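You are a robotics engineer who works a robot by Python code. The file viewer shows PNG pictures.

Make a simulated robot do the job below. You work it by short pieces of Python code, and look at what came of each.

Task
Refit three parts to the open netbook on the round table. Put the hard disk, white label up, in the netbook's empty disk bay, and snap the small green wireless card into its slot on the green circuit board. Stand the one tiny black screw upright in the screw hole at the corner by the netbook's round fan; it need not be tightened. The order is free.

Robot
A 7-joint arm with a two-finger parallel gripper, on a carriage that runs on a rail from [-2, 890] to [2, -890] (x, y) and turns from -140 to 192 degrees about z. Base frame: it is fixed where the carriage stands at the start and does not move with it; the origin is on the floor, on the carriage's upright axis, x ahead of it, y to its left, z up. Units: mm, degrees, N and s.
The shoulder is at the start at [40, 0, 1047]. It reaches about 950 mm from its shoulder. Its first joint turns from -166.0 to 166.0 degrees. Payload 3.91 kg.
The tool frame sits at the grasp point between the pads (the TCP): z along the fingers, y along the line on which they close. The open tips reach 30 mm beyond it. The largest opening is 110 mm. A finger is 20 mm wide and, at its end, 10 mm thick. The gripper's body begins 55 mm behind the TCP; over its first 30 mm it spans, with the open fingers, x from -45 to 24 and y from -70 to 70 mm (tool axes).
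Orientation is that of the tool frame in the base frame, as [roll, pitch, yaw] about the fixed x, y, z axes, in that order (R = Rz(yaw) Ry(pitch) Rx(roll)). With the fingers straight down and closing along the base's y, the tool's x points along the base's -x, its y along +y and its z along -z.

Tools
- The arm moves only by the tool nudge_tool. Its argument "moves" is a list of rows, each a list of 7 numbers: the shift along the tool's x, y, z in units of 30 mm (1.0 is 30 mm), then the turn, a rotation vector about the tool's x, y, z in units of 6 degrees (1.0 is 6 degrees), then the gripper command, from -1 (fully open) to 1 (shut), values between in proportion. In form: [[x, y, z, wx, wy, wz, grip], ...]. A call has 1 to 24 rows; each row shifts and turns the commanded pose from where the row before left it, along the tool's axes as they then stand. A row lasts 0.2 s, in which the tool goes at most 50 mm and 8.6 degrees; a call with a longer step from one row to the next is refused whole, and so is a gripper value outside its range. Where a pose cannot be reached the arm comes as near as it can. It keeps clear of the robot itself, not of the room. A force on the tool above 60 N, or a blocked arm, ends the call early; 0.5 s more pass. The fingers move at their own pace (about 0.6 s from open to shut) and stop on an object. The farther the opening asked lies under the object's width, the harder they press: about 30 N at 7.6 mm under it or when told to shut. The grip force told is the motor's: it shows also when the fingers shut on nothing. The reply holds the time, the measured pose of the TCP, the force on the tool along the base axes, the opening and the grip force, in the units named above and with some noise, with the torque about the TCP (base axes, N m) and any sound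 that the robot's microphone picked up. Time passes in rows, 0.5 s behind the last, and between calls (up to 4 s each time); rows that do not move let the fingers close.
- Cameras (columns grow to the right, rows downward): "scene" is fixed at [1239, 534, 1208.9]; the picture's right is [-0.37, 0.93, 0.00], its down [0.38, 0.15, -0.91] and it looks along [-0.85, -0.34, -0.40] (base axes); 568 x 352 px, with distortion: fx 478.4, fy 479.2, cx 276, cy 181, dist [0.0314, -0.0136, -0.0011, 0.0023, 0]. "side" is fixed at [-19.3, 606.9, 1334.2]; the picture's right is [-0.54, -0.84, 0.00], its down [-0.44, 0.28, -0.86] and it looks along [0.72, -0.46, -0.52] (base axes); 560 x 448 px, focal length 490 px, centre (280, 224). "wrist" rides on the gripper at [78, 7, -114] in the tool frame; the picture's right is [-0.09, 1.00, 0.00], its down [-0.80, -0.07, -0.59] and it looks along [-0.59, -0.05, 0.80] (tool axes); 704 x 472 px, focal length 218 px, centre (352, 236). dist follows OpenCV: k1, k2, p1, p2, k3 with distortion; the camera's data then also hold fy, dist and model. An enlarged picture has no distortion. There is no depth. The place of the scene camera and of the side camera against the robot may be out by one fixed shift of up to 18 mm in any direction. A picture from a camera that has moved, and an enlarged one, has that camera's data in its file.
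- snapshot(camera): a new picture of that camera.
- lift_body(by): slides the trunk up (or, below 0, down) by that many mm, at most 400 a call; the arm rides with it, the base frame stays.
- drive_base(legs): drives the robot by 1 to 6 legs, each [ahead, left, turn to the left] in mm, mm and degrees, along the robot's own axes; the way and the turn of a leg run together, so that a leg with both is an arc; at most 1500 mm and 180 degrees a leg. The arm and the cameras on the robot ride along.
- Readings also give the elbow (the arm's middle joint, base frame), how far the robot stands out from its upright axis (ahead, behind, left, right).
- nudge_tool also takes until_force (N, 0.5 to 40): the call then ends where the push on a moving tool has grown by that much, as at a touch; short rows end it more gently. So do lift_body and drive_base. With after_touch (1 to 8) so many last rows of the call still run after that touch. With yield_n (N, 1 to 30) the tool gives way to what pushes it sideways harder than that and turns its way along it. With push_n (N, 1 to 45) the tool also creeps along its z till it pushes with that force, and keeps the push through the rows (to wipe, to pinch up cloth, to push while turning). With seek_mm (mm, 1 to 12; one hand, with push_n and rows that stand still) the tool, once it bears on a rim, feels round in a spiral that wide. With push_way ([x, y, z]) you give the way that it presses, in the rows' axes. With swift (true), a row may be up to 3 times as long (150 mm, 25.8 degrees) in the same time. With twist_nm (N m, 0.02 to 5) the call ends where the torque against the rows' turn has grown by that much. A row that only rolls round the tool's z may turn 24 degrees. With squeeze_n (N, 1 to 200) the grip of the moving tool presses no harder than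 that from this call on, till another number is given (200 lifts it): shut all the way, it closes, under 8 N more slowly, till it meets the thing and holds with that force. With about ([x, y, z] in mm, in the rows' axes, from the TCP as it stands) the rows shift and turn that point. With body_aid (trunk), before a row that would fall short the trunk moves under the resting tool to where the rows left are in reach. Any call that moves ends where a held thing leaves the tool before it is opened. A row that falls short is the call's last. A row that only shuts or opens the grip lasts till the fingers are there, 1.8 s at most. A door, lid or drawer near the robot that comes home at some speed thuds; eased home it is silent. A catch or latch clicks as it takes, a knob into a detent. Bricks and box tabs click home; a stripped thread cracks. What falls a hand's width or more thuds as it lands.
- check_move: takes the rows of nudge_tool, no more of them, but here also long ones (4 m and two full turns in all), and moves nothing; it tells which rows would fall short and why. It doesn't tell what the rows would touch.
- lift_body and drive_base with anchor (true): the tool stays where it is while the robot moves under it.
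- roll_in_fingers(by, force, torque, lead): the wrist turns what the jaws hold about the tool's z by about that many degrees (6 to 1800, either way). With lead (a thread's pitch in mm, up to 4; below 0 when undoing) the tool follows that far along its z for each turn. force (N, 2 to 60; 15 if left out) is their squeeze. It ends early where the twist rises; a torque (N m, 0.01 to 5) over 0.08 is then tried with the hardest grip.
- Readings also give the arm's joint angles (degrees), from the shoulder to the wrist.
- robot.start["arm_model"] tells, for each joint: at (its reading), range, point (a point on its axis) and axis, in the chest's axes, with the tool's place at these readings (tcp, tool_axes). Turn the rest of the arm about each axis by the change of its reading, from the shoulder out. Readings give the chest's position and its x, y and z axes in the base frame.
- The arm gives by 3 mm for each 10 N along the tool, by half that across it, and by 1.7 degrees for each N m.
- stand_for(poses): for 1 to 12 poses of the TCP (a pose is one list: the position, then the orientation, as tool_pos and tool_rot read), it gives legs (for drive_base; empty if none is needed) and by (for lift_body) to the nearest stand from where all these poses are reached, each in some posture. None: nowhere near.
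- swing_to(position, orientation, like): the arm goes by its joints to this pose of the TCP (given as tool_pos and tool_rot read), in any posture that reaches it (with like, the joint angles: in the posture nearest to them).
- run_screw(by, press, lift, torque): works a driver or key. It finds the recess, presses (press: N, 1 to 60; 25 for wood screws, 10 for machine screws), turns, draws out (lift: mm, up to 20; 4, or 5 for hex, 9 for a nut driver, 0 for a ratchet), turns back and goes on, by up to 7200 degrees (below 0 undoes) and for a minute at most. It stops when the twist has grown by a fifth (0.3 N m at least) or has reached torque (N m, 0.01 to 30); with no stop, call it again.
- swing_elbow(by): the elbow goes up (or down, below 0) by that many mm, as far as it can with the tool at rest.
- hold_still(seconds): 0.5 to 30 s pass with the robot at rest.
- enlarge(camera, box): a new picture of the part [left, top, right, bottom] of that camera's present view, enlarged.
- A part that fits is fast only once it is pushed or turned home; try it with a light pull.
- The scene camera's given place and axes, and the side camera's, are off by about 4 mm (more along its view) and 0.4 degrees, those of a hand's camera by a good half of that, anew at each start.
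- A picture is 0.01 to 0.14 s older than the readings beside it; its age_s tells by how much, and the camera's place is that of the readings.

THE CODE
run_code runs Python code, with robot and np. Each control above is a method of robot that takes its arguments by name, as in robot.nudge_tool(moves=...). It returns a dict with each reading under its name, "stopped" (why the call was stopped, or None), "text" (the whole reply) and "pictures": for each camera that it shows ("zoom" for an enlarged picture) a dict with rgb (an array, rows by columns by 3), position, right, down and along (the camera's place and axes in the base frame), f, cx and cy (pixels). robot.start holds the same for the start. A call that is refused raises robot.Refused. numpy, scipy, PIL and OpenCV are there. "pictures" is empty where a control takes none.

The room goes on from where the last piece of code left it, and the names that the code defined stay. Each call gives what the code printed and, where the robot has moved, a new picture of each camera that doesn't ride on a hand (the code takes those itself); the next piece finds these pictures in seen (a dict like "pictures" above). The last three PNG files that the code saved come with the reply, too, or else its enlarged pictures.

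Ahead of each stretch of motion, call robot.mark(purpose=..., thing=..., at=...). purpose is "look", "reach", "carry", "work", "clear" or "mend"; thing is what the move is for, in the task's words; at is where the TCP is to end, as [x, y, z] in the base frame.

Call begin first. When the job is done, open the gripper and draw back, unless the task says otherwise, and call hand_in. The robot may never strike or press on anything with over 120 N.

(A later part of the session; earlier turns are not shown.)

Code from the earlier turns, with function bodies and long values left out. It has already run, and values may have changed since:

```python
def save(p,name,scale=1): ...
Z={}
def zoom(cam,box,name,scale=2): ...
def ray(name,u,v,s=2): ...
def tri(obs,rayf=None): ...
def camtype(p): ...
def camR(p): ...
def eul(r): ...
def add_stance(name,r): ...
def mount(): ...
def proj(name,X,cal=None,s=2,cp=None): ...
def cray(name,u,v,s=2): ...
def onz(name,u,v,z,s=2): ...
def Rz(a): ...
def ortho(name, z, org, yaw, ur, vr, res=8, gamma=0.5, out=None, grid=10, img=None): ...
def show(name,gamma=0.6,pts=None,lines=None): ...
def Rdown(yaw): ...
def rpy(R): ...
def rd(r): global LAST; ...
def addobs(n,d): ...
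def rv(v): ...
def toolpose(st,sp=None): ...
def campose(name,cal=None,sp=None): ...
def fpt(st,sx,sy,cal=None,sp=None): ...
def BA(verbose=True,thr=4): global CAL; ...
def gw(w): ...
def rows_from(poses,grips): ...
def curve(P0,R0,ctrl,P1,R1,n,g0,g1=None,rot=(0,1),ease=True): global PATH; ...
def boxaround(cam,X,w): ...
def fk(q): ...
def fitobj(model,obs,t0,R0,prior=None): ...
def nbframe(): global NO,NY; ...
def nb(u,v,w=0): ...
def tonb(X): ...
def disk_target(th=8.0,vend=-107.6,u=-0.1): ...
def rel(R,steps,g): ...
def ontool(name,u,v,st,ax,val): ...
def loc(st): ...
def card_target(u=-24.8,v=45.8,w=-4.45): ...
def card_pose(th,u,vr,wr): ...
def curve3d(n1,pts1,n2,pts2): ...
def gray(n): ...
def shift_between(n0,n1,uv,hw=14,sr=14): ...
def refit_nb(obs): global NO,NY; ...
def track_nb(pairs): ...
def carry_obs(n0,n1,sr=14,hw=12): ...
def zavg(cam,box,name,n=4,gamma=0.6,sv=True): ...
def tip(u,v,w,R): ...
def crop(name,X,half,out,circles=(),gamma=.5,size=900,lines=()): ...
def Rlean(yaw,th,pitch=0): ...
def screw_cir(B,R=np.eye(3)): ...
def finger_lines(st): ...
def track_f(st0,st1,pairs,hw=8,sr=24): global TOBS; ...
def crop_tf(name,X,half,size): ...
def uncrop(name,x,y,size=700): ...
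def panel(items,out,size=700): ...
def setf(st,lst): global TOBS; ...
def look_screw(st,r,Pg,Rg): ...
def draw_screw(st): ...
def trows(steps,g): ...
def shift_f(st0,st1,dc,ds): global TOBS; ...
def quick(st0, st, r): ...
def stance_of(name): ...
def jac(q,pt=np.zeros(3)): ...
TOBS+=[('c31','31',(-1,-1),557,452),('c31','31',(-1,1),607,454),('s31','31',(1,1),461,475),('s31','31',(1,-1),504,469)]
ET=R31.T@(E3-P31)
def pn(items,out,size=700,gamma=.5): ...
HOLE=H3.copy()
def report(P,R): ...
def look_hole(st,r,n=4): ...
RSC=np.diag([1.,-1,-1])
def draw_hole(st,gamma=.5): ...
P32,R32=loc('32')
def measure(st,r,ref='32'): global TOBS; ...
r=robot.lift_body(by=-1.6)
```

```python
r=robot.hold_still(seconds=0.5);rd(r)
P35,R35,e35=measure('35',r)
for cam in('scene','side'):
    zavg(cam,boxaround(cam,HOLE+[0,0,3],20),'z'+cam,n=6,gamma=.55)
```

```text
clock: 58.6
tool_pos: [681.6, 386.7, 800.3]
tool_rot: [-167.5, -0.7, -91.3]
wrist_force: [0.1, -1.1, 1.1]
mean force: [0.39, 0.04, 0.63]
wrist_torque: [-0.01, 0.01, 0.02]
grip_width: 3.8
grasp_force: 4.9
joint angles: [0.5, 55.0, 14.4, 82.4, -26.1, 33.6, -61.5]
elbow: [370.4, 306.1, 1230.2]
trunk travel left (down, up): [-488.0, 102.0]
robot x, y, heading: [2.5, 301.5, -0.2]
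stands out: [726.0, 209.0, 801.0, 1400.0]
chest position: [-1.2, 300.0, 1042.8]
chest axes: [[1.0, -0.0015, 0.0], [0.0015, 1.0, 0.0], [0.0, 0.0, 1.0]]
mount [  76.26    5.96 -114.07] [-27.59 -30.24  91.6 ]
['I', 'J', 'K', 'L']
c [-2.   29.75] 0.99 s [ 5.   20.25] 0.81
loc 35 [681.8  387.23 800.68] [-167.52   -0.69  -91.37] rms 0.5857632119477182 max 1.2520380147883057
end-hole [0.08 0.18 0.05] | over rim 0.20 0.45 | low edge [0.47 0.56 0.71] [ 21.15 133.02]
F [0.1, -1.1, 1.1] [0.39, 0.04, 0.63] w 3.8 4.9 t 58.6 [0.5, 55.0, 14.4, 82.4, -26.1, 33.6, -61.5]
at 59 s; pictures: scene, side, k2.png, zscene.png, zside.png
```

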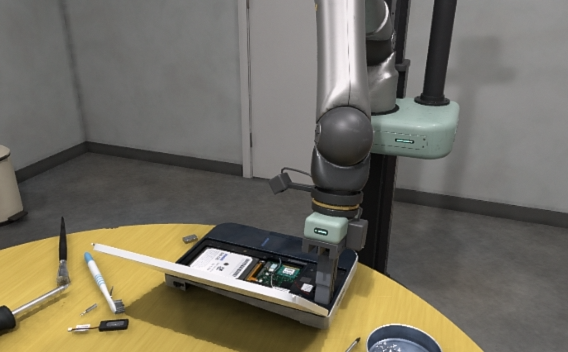

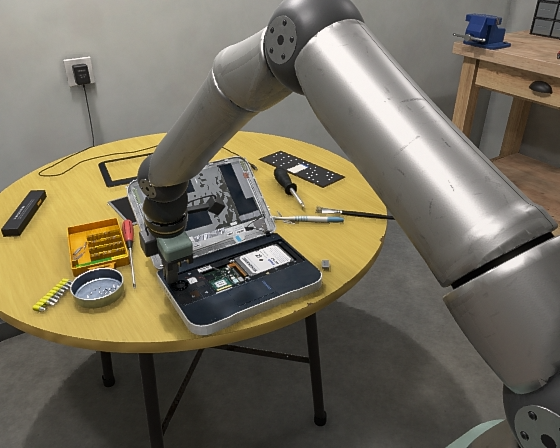

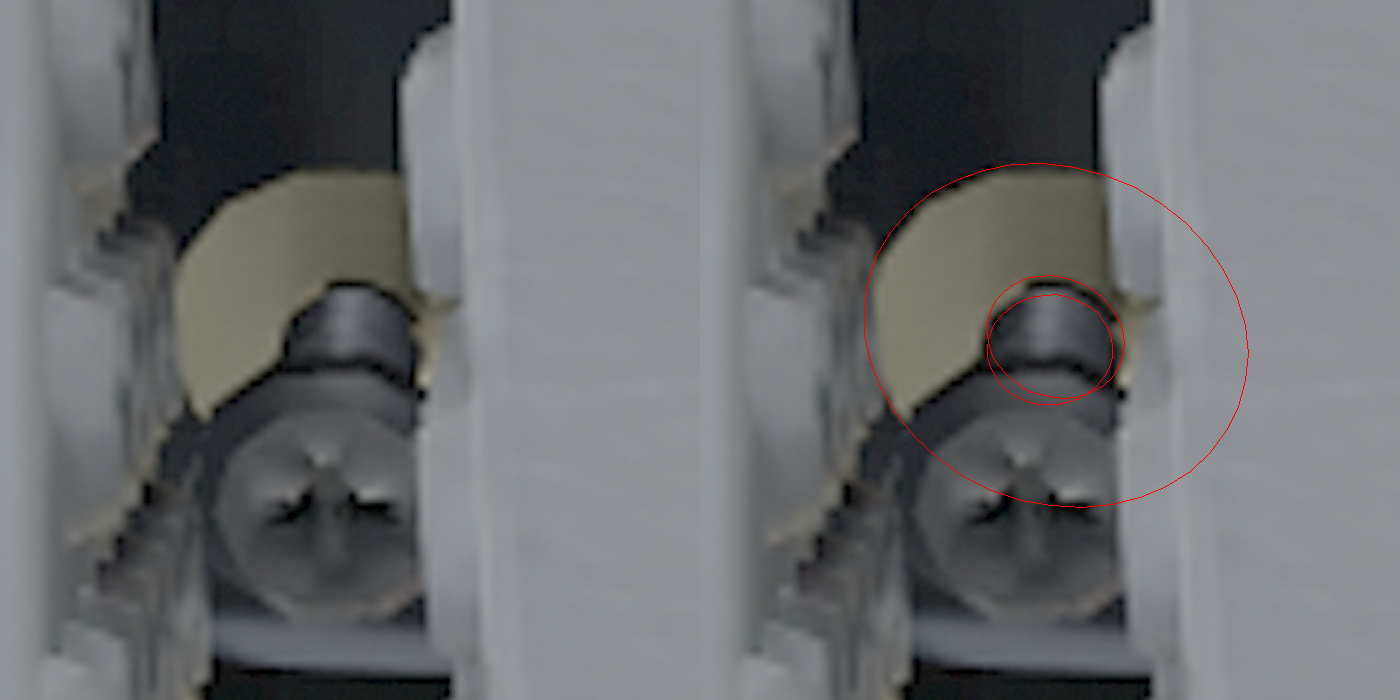

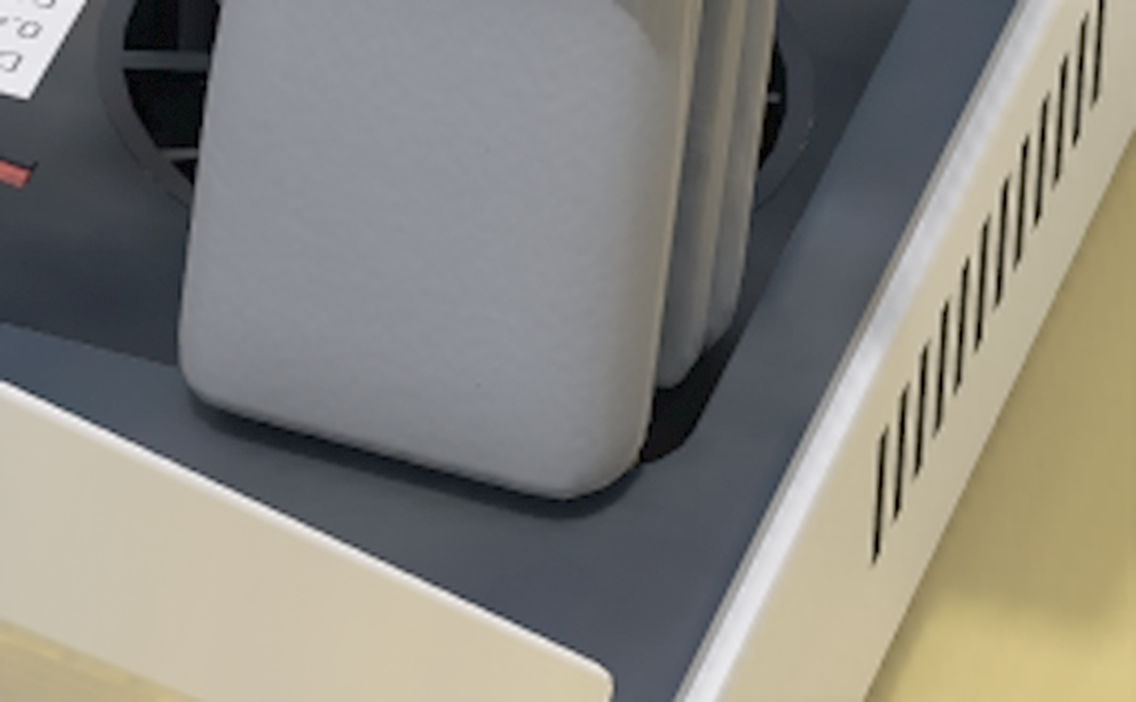

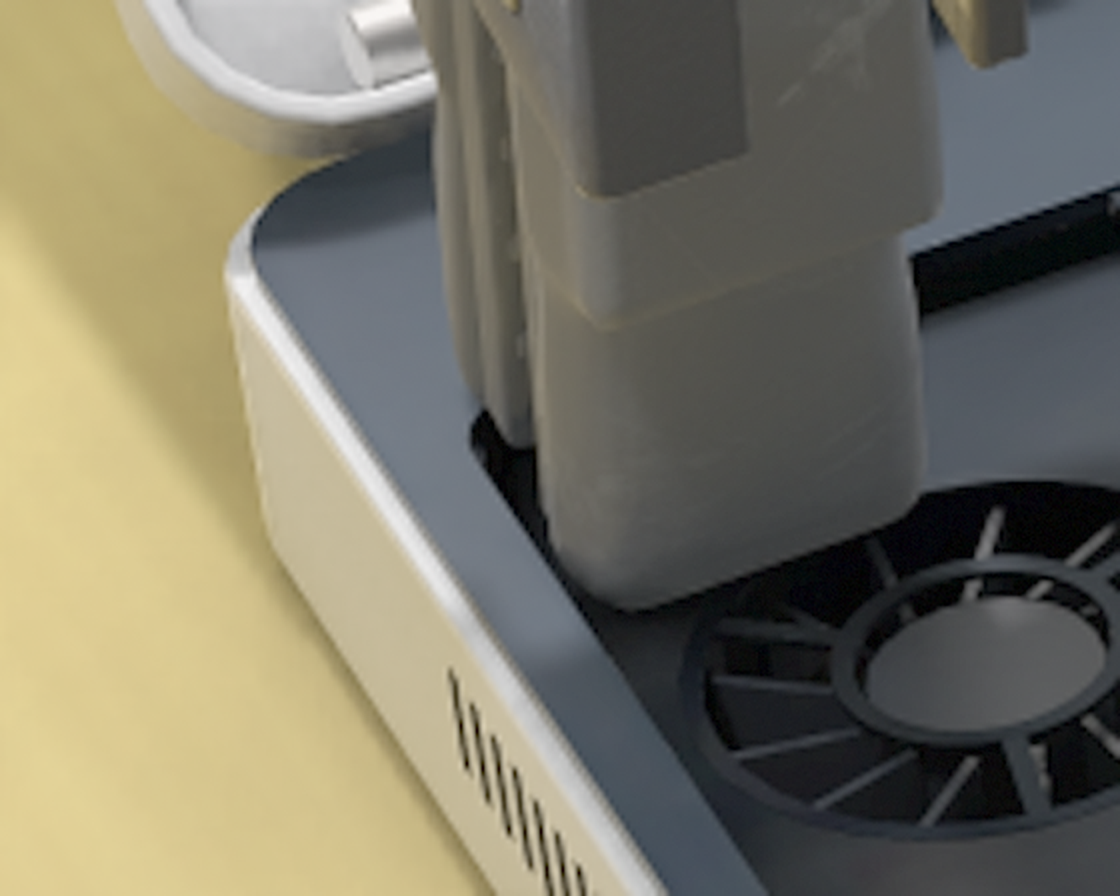

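```python
robot.mark(purpose='carry',thing='tiny black screw',at=[681.8,387.2,800.2])
r=robot.lift_body(by=-1.0);rd(r)
P36,R36,e36=measure('36',r)
for cam in('scene','side'):
    zavg(cam,boxaround(cam,HOLE+[0,0,3],20),'z'+cam,n=6,gamma=.55)
```

```text
clock: 59.1
tool_pos: [681.7, 386.7, 800.0]
tool_rot: [-167.5, -0.7, -91.3]
wrist_force: [-0.1, 0.3, 1.9]
wrist_torque: [-0.03, 0.01, -0.01]
grip_width: 3.8
grasp_force: 5.1
joint angles: [0.5, 55.0, 14.4, 82.4, -26.1, 33.5, -61.5]
elbow: [367.2, 306.7, 1231.5]
trunk travel left (down, up): [-487.0, 103.0]
robot x, y, heading: [2.4, 301.5, -0.2]
stands out: [726.0, 209.0, 801.0, 1400.0]
chest position: [-1.3, 300.0, 1042.8]
chest axes: [[1.0, -0.0015, 0.0001], [0.0015, 1.0, 0.0], [-0.0001, 0.0, 1.0]]
mount [  76.27    6.16 -114.11] [-27.56 -30.3   91.58]
['I', 'J', 'K', 'L']
c [-2.25 31.75] 0.98 s [ 13.75 -48.  ] 0.75
loc 36 [681.86 387.23 800.47] [-167.49   -0.68  -91.37] rms 0.5814380450229086 max 1.2701653388099237
end-hole [ 0.17  0.19 -0.15] | over rim -0.02 0.23 | low edge [0.26 0.34 0.5 ] [ 21.23 133.03]
F [-0.1, 0.3, 1.9] None w 3.8 5.1 t 59.1 [0.5, 55.0, 14.4, 82.4, -26.1, 33.5, -61.5]
at 59 s; pictures: scene, side, k2.png, zscene.png, zside.png
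```

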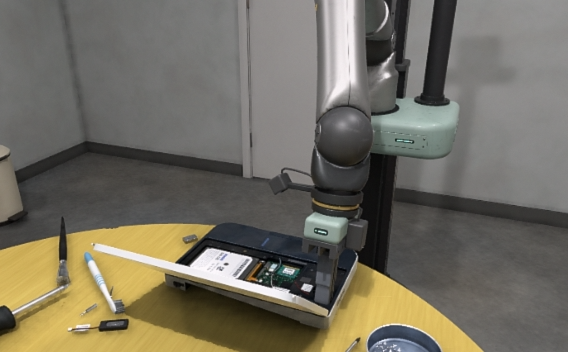

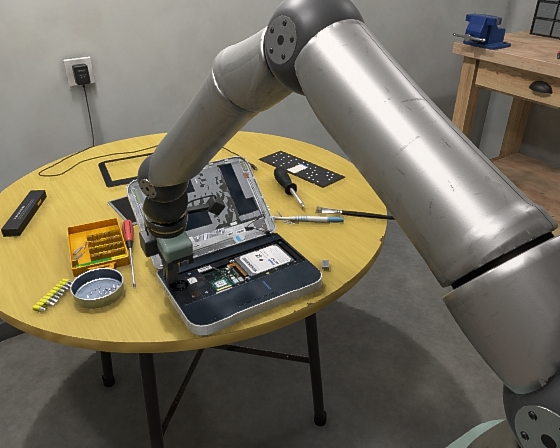

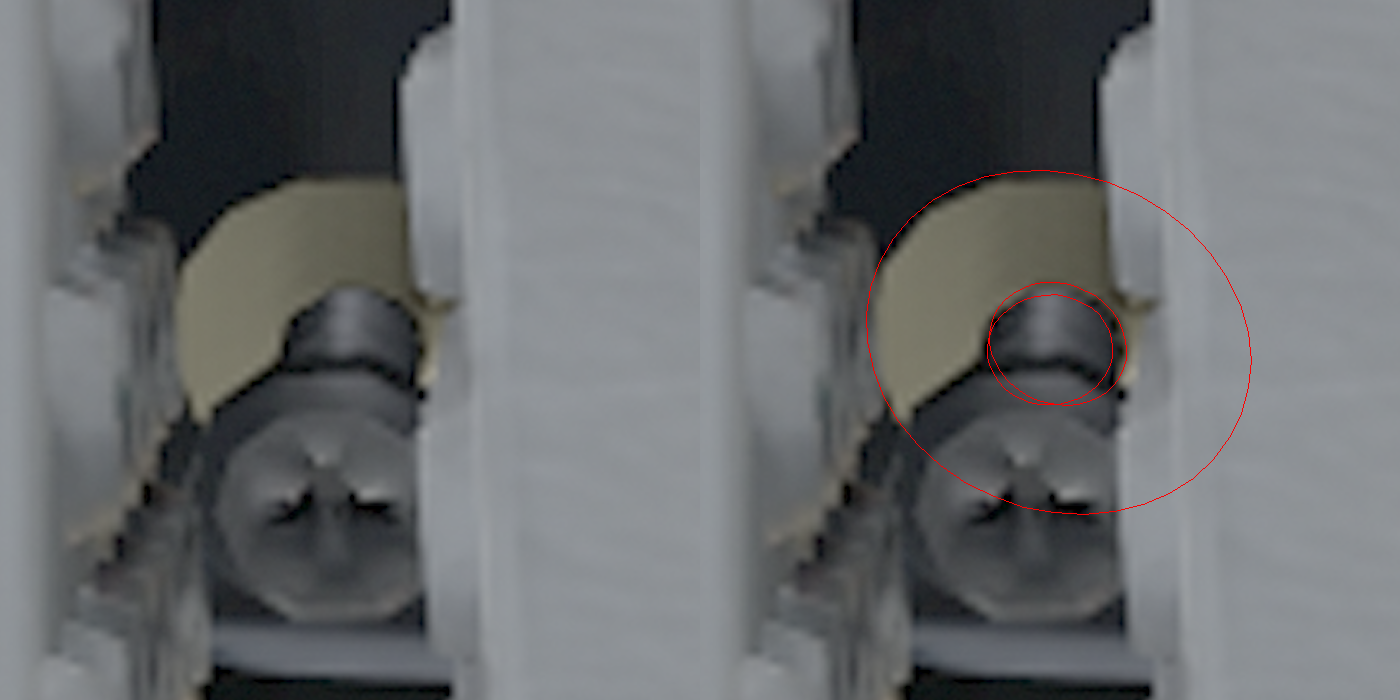

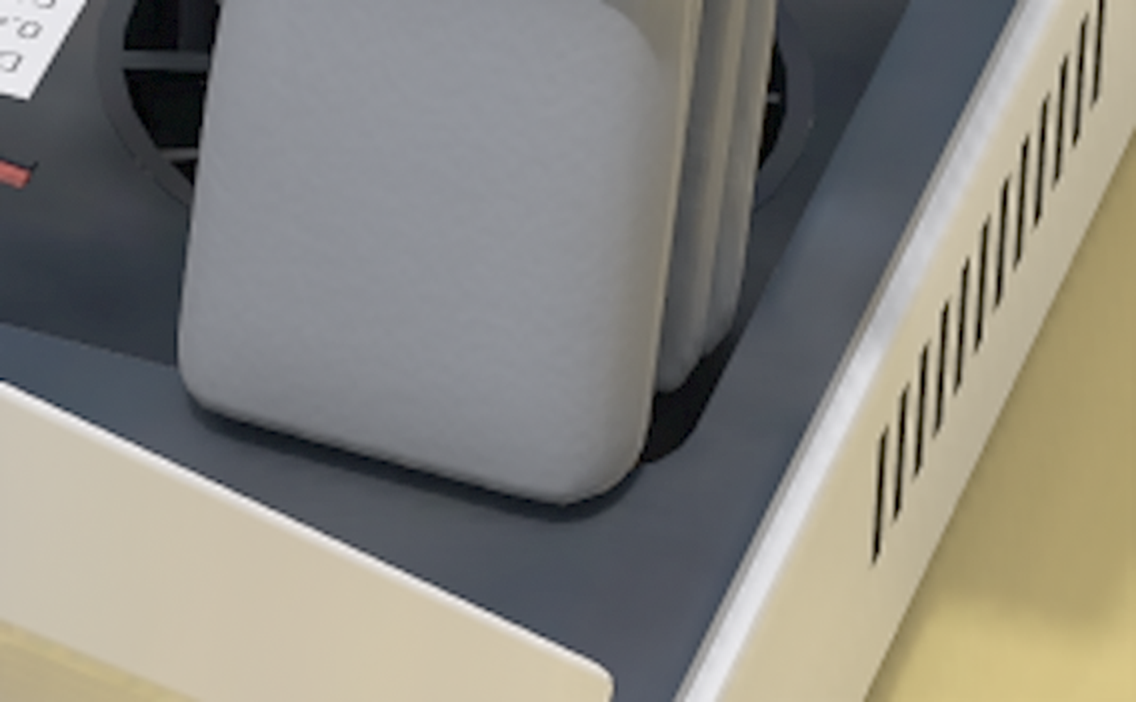

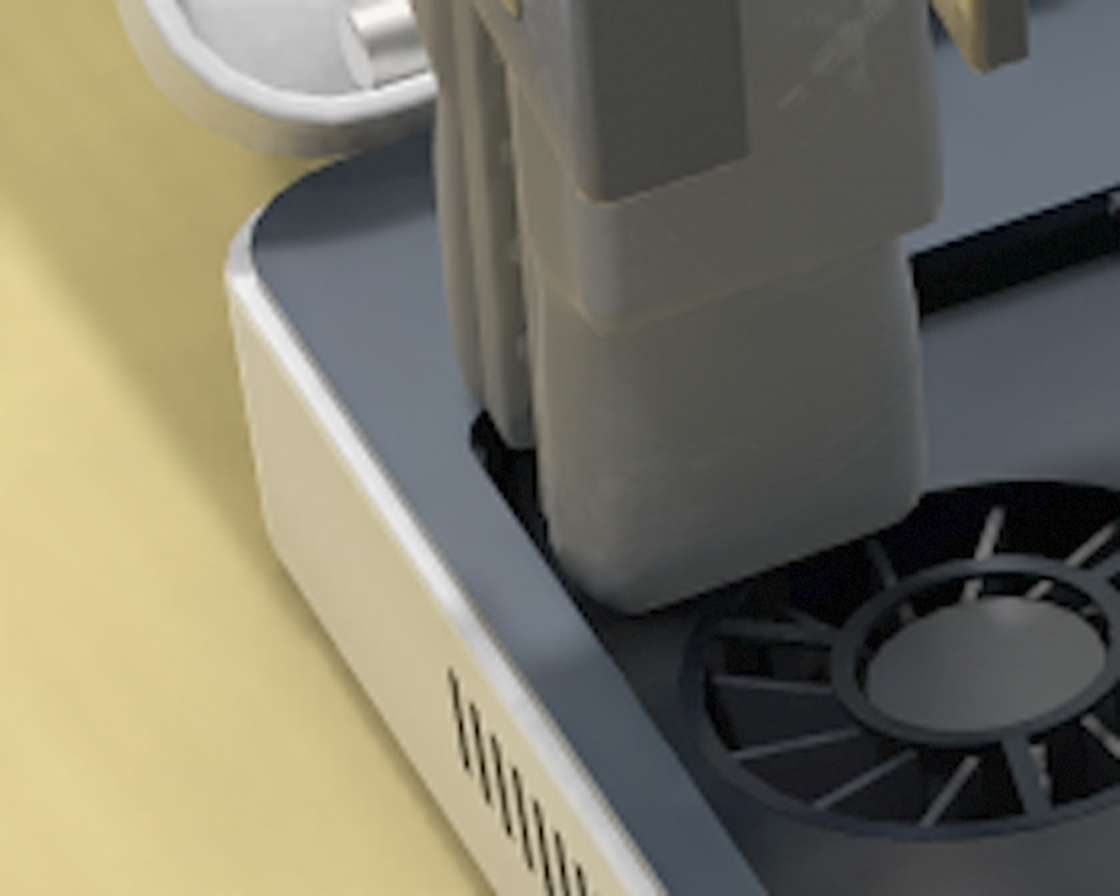

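```python
p=zavg('wrist',[347,204,363,215],'wq36',n=12,sv=False)
print(np.asarray(p['rgb']).shape, p['f'])
X=P36+R36@ET
pn([('w35',P35+R35@ET,2.5,[],[]),('w36',X,2.5,[],[])],'k3.png',gamma=.45)
pn([('wq36',X,2.5,[],[]),('wq36',X,2.5,screw_cir(X,R36@RSC)+[(HOLE,1.0),(HOLE,2.8)],[])],'k4.png',gamma=.45)
print(R36@RSC)
```

```text
(472, 704, 3) 3483.4
[[-0.02  0.98 -0.22]
 [-1.   -0.02  0.02]
 [ 0.01  0.22  0.98]]
at 59 s; pictures: k3.png, k4.png
```

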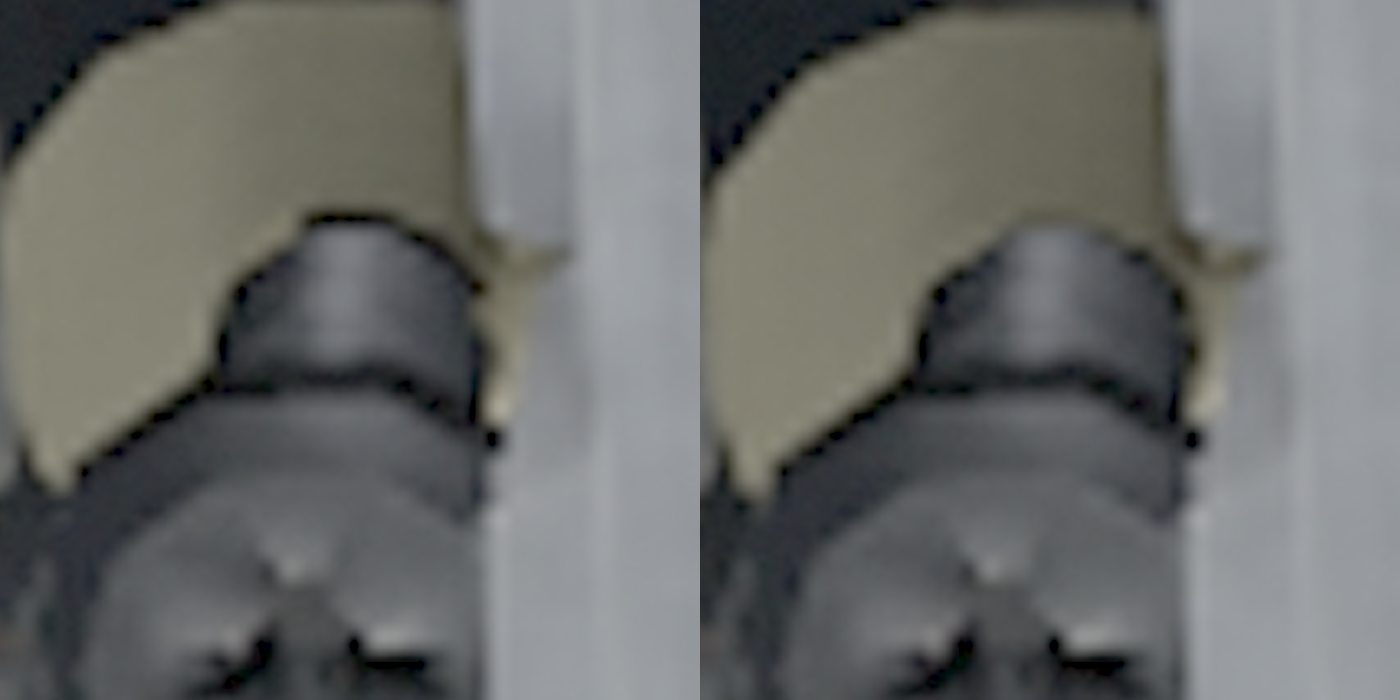

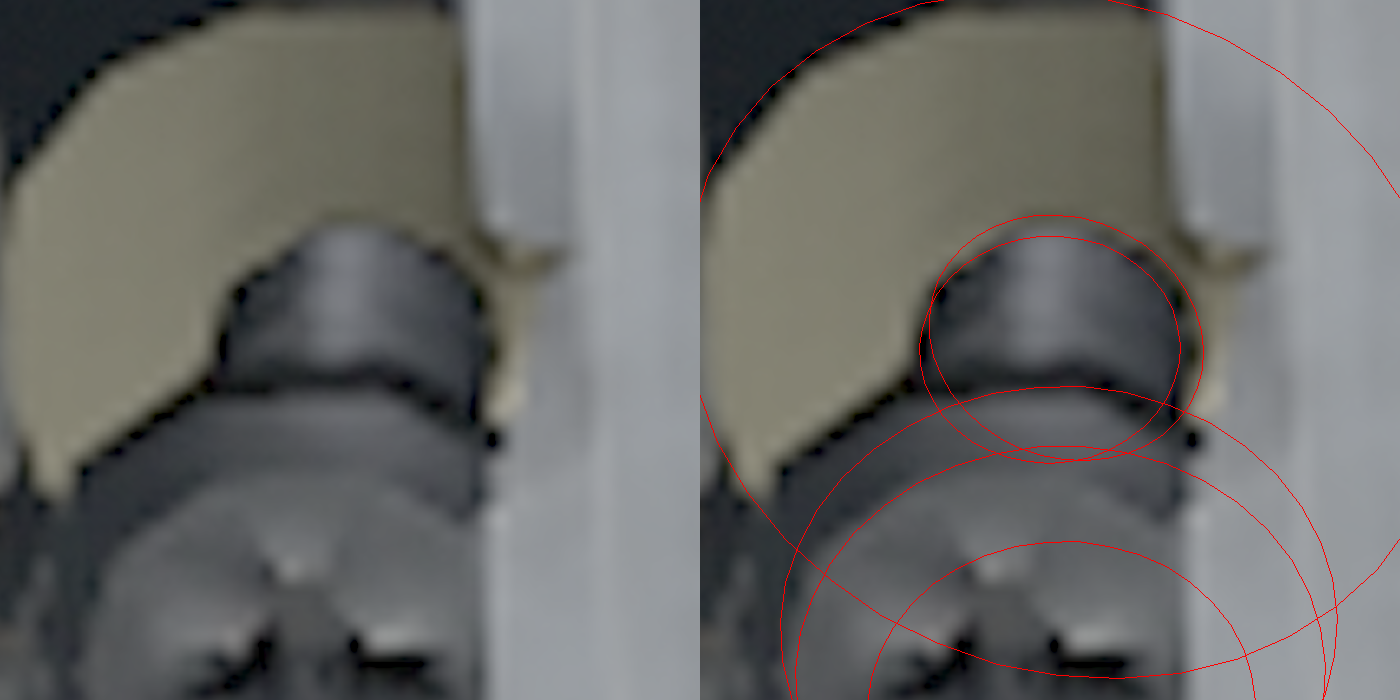

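```python
r=robot.hold_still(seconds=0.5);rd(r)
P37,R37,e37=measure('37',r)
pn([('w36',P36+R36@ET,2.5,[],[]),('w37',P37+R37@ET,2.5,[],[])],'k3.png',gamma=.45)
```

```text
clock: 59.6
tool_pos: [681.7, 386.7, 800.0]
tool_rot: [-167.4, -0.7, -91.3]
wrist_force: [-0.1, -0.5, 4.0]
mean force: [0.24, -0.32, 1.78]
wrist_torque: [0.02, -0.07, 0.01]
grip_width: 3.8
grasp_force: 4.9
joint angles: [0.5, 55.0, 14.4, 82.4, -26.1, 33.5, -61.4]
elbow: [367.2, 306.7, 1231.5]
trunk travel left (down, up): [-487.0, 103.0]
robot x, y, heading: [2.5, 301.5, -0.2]
stands out: [726.0, 209.0, 801.0, 1400.0]
chest position: [-1.2, 300.0, 1042.8]
chest axes: [[1.0, -0.0015, 0.0001], [0.0015, 1.0, 0.0], [-0.0001, 0.0, 1.0]]
mount [  76.27    5.96 -114.12] [-27.63 -30.25  91.61]
['I', 'J', 'K', 'L']
c [-2.5 32. ] 0.98 s [ 13.75 -48.  ] 0.75
loc 37 [681.87 387.22 800.46] [-167.43   -0.67  -91.37] rms 0.59783404236823 max 1.294488018962576
end-hole [ 0.2   0.18 -0.16] | over rim -0.02 0.22 | low edge [0.25 0.33 0.48] [ 21.27 133.03]
F [-0.1, -0.5, 4.0] [0.24, -0.32, 1.78] w 3.8 4.9 t 59.6 [0.5, 55.0, 14.4, 82.4, -26.1, 33.5, -61.4]
at 60 s; pictures: scene, side, k2.png, k3.png
```

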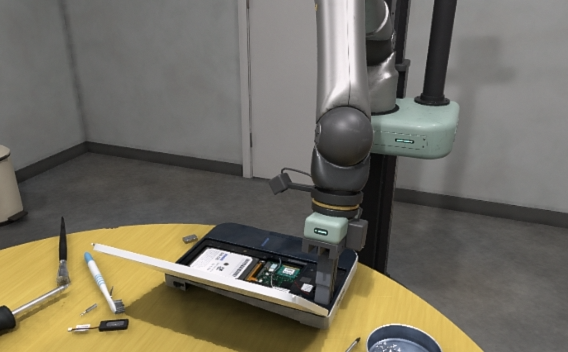

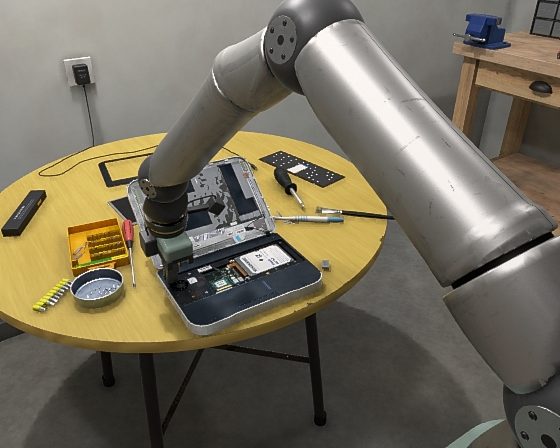

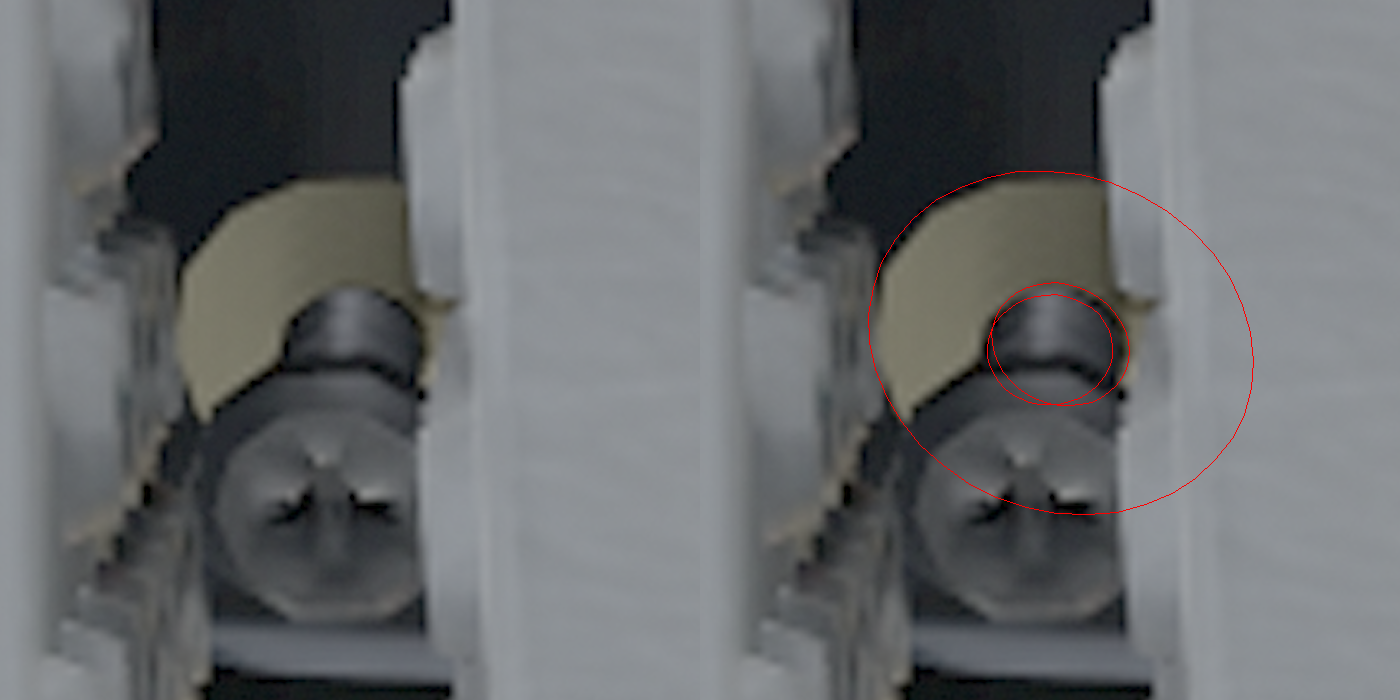

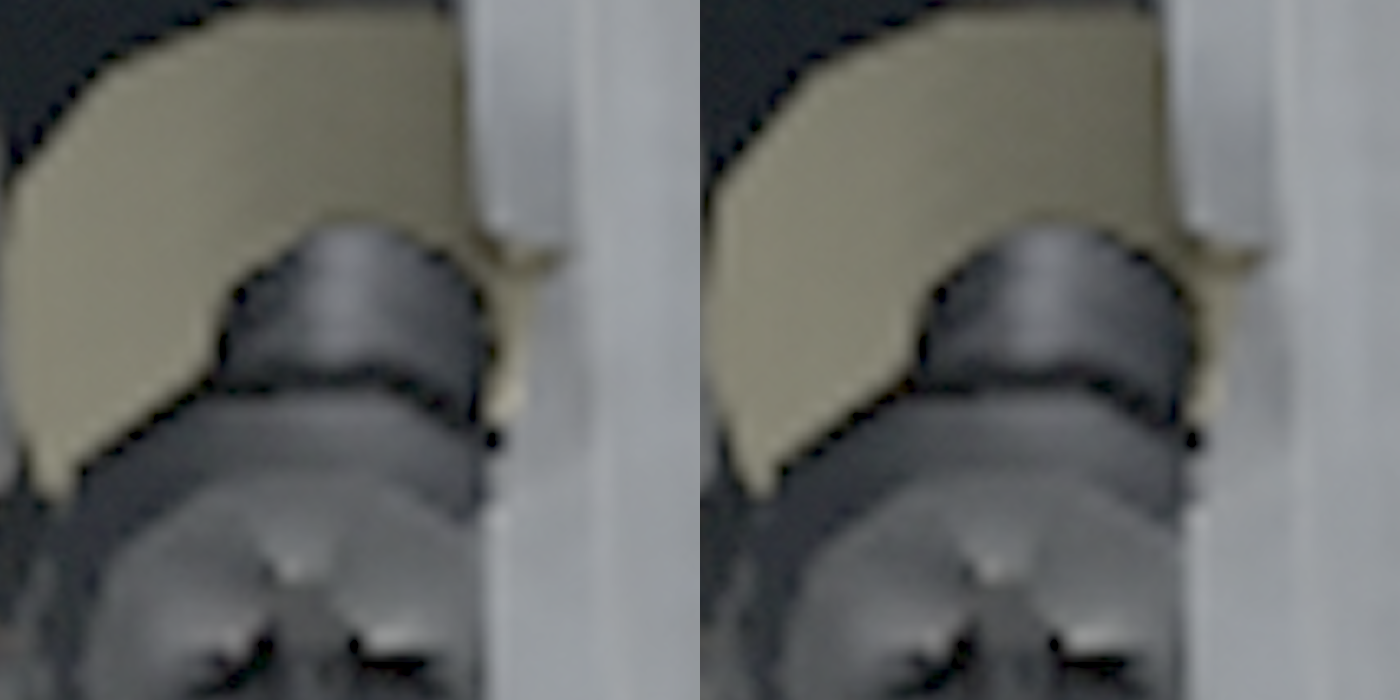

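```python
robot.mark(purpose='clear',thing='tiny black screw',at=[681.8,387.2,800.4])
r=robot.nudge_tool(moves=trows([[0,0,0]]*2,gw(7)));rd(r)
look_hole('38',r)
zavg('wrist',[325,190,385,230],'wm38',n=6,gamma=.5)
for cam in('scene','side'):
    zavg(cam,boxaround(cam,HOLE+[0,0,3],20),'z'+cam,n=6,gamma=.55)
```

```text
clock: 60.6
tool_pos: [681.5, 386.6, 800.4]
tool_rot: [-167.5, -0.7, -91.3]
wrist_force: [0.1, 0.4, 1.3]
mean force: [-0.33, -0.02, 0.86]
wrist_torque: [0.01, 0.01, 0.01]
grip_width: 7.2
grasp_force: 0.1
joint angles: [0.5, 55.0, 14.4, 82.5, -26.1, 33.6, -61.5]
elbow: [368.5, 310.1, 1229.0]
joints allow a turn about the tool's z of: [290.0, -130.0]
trunk travel left (down, up): [-488.0, 102.0]
robot x, y, heading: [2.5, 301.5, -0.2]
stands out: [726.0, 209.0, 801.0, 1400.0]
chest position: [-1.2, 300.0, 1042.8]
chest axes: [[1.0, -0.0015, 0.0001], [0.0015, 1.0, 0.0], [-0.0001, 0.0, 1.0]]
mount [  76.16    6.06 -114.09] [-27.58 -30.28  91.59]
at 61 s; pictures: scene, side, wm38.png, zscene.png, zside.png
```

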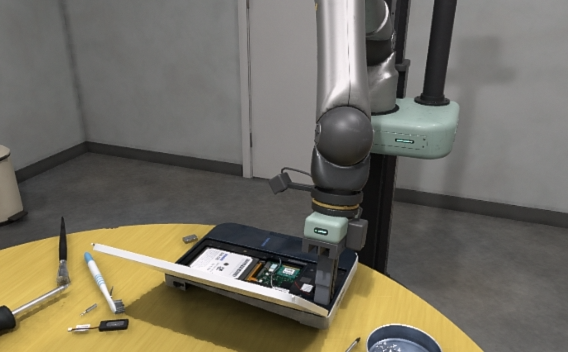

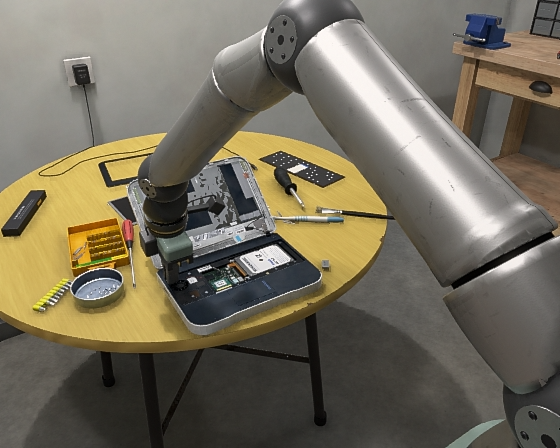

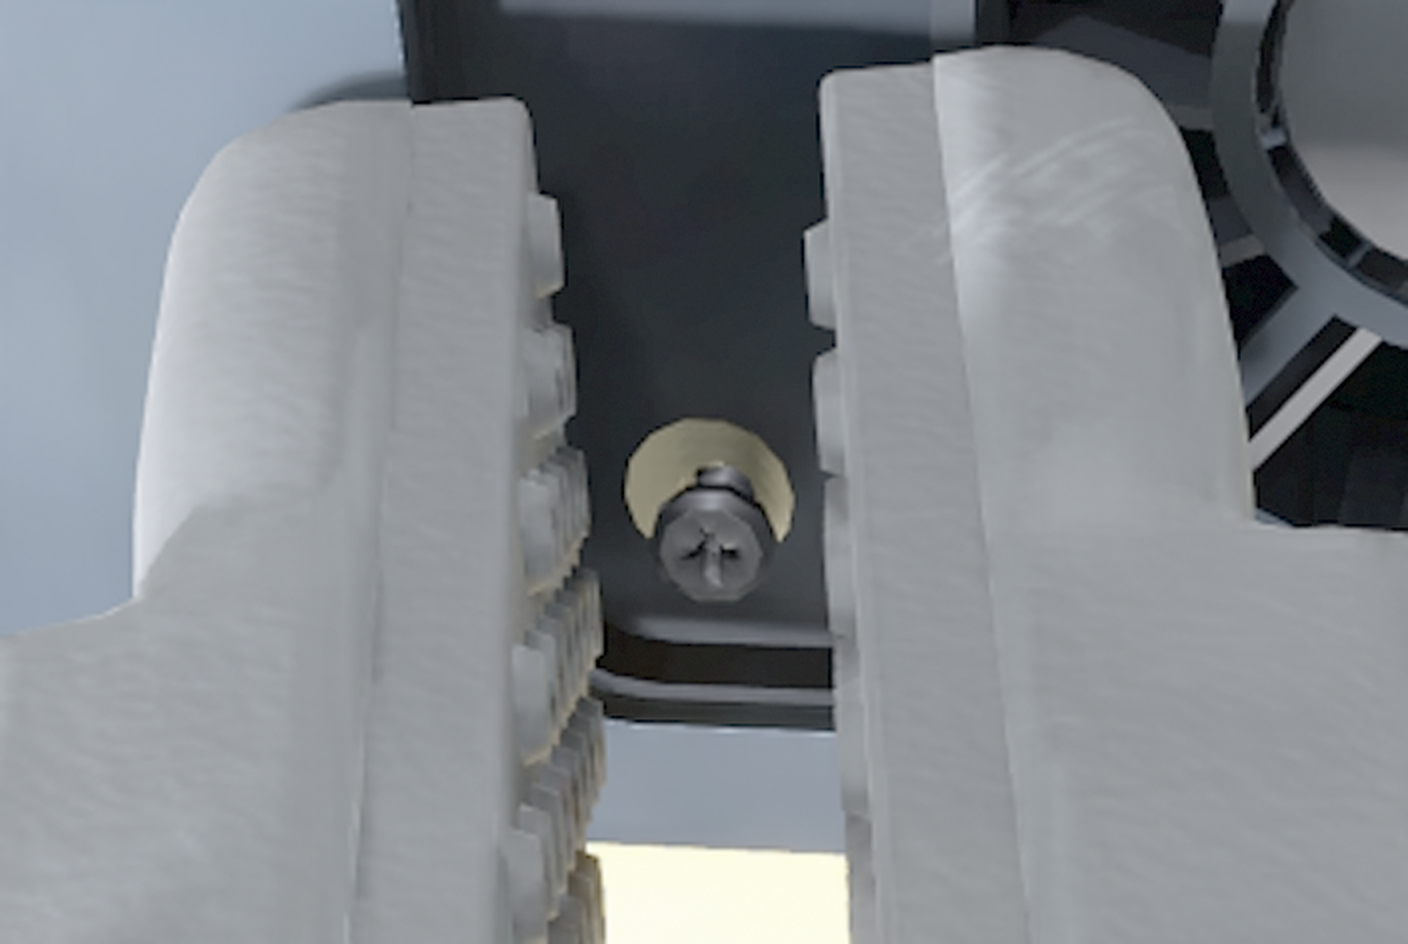

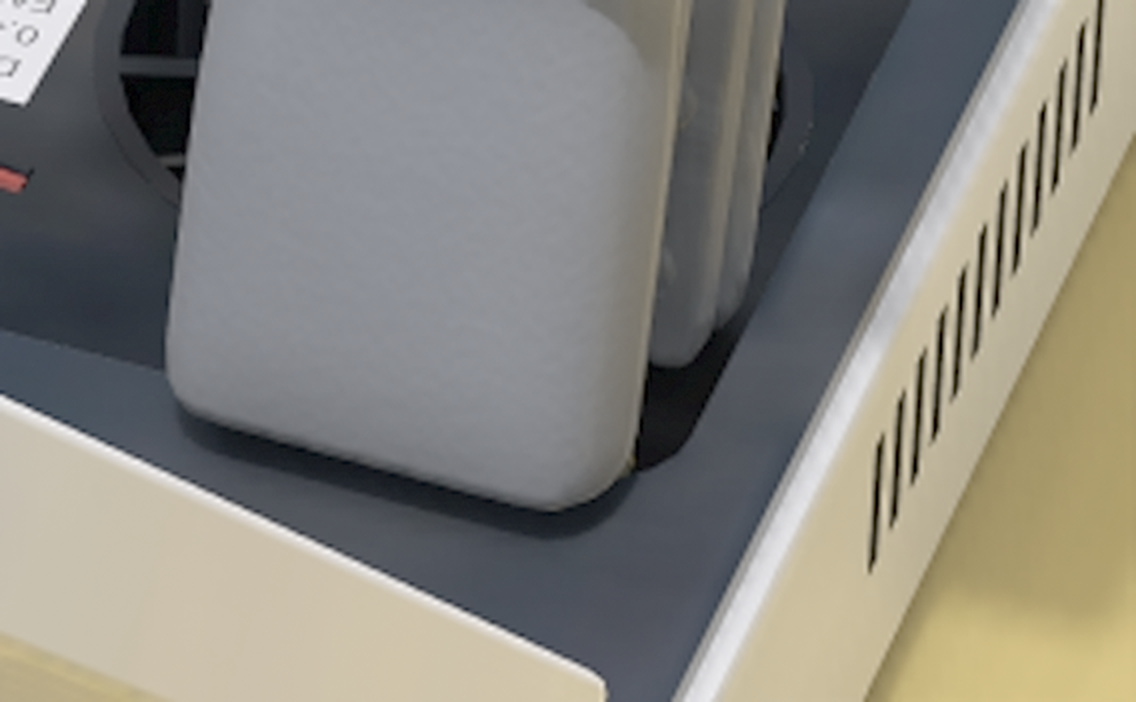

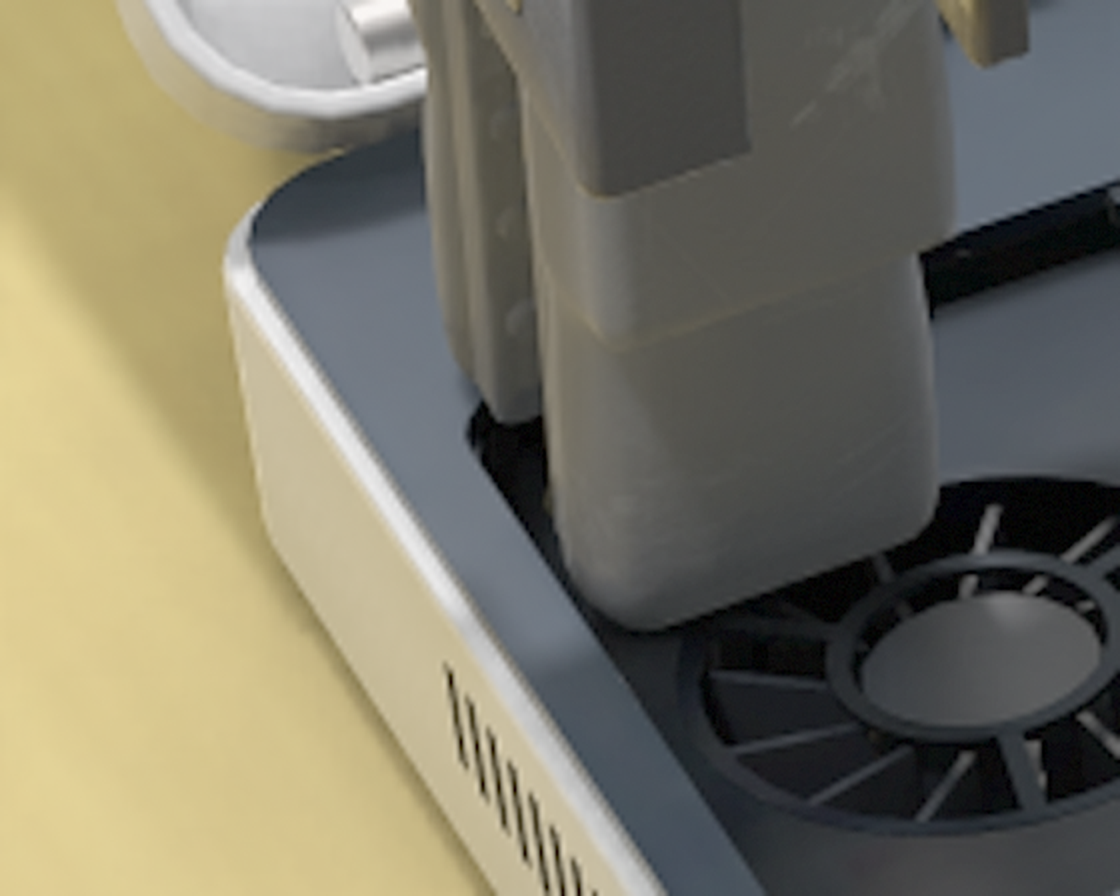

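```python
carry_obs('wn32','wn38',sr=16,hw=9)
P38,R38=loc('38');report(P38,R38)
p=zavg('wrist',[347,204,365,216],'wq38',n=12,sv=False)
X=P38+R38@ET
pn([('w37',P37+R37@ET,5,[],[]),('w38',X,5,[],[])],'k3.png',gamma=.45)
show('wq38',.45)
```

```text
['I', 'J', 'K', 'L']
loc 38 [681.24 387.08 800.99] [-167.51   -0.68  -91.35] rms 0.6630443872196129 max 1.5392142156896886
end-hole [-0.47  0.03  0.37] | over rim 0.64 0.88 | low edge [0.78 0.87 1.02] [ 20.6  132.86]
at 61 s; pictures: k3.png, wq38.png
```

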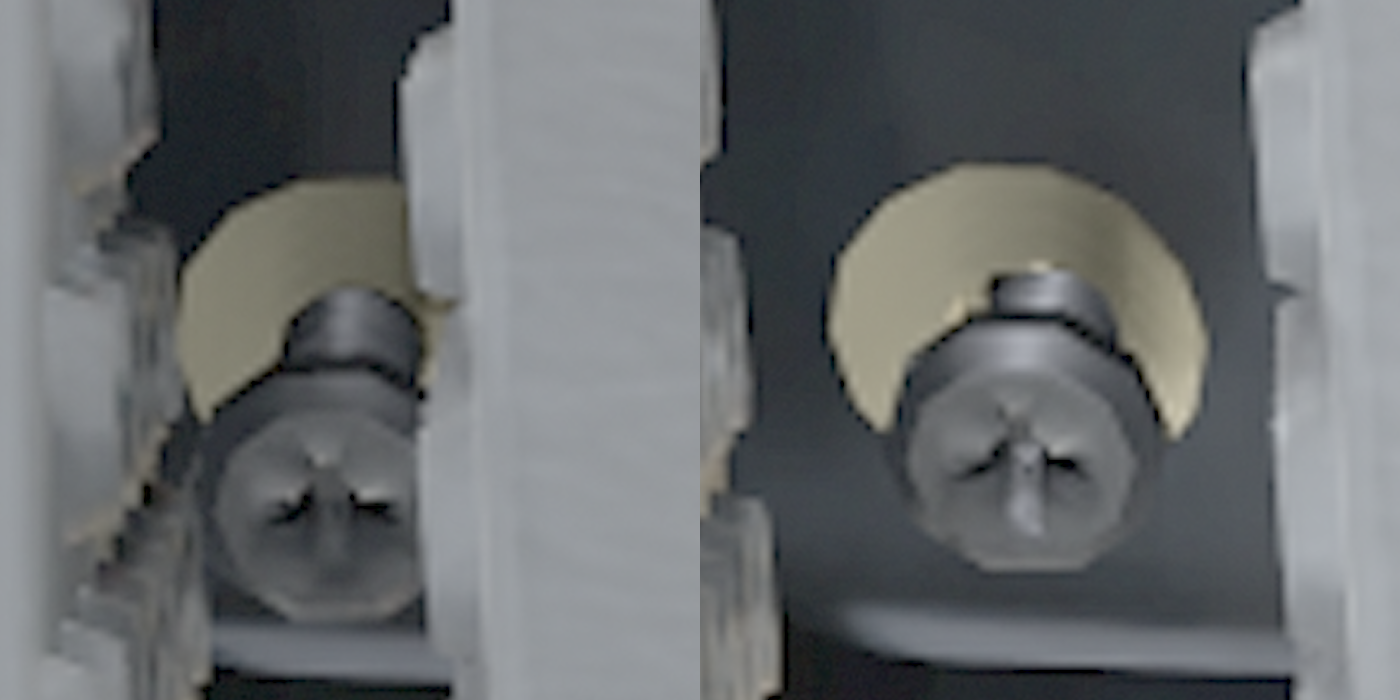

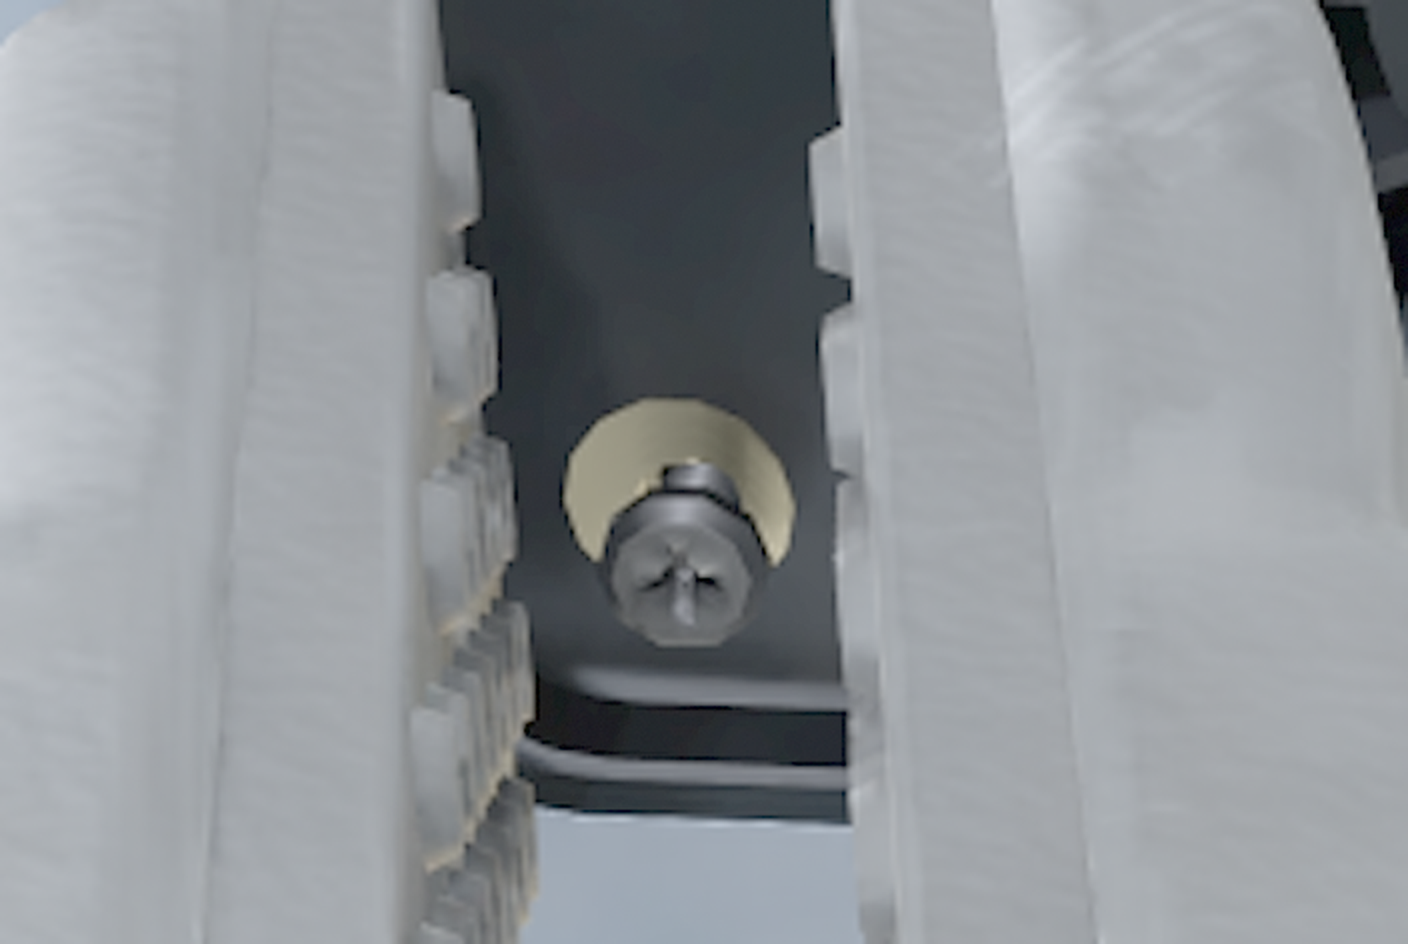

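```python
pn([('wq38',HOLE+[0,0,1.5],4,[],[]),('wq38',HOLE+[0,0,1.5],4,screw_cir(HOLE+[0,0,-.9])+[(HOLE,1.0),(HOLE,2.75)],[])],'k4.png',gamma=.45)
print([k for k in Z.keys()])
```

```text
['s1', 'c1', 'w0', 's_bay', 's_fan', 's_disk', 'c_bay', 'c_fan', 'c_disk', 'c_card', 's_card', 'w_nb', 'c_screw', 's_screw', 'c_slot', 'c_f0', 's_f0', 'w_f0', 's_lid', 'c_lid', 's_bowl', 'w_fl', 'w_fr', 'w_card', 'W0', 'w_bay', 'c_brd', 's_brd', 's_hole', 'c_hole', 'W1', 'w1_bay', 'w1_disk', 'w1_card', 'c_f1', 's_f1', 'W2', 'SCENE', 'SIDE', 'w2_disk', 's_f2', 'w2_nb', 'c_f2', 'W3', 'w3_disk', 's_f3', 'W4', 'w4_disk', 'W5', 'w5_disk', 's_f5', 'c_f5', 'W6', 'w6_disk', 's_f6', 'c_f6', 'W7', 'w7_disk', 's_f7', 'c_f7', 'w7_brd', 'c_card2', 'W8', 'w8', 's8', 'c8', 'W9', 'w9', 's9', 'c9', 'W10', 'w10', 'c10', 'W11', 'w11', 's11', 'c11', 'w11b', 'w11h', 'W12', 'w12', 'c12', 'W13', 'w13', 'c13', 's13', 'w13b', 'c13b', 'W14', 'w14', 'c14', 's14', 's14h', 's14b', 'W15', 'w15', 'W16', 'w16', 'c16', 'W17', 'w17', 'c17', 'W18', 'w18', 'c18', 'W19', 'w19', 'w19b', 'c19', 's19', 's19h', 'W20', 'w20', 'w20b', 'c20', 'w20s', 'c20s', 's20s', 'W21', 'w21', 'c21', 's21', 'w21n', 'W22', 'w22', 'c22', 's22', 'W23', 'w23', 'c23', 's23', 'W24', 'w24', 'c24', 's24', 'W25', 'w25', 'c25', 's25', 'W26', 'w26', 'c26', 's26', 'W27', 'w27', 'c27', 's27', 'W28', 'w28', 'c28', 's28', 'W29', 'w29', 'c29', 's29', 'W30', 'w30', 'c30', 's30', 'W31', 'w31', 'wn31', 'c31', 's31', 'w31z', 'c31z', 'W32', 'w32', 'wn32', 'c32', 's32', 'W33', 'w33', 'wn33', 'c33', 's33', 'W34', 'w34', 'wn34', 'c34', 's34', 'W35', 'w35', 'wn35', 'c35', 's35', 'zscene', 'zside', 'W36', 'w36', 'wn36', 'c36', 's36', 'wq36', 'W37', 'w37', 'wn37', 'c37', 's37', 'W38', 'w38', 'wn38', 'c38', 's38', 'wm38', 'wq38']
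at 61 s; pictures: k4.png
```

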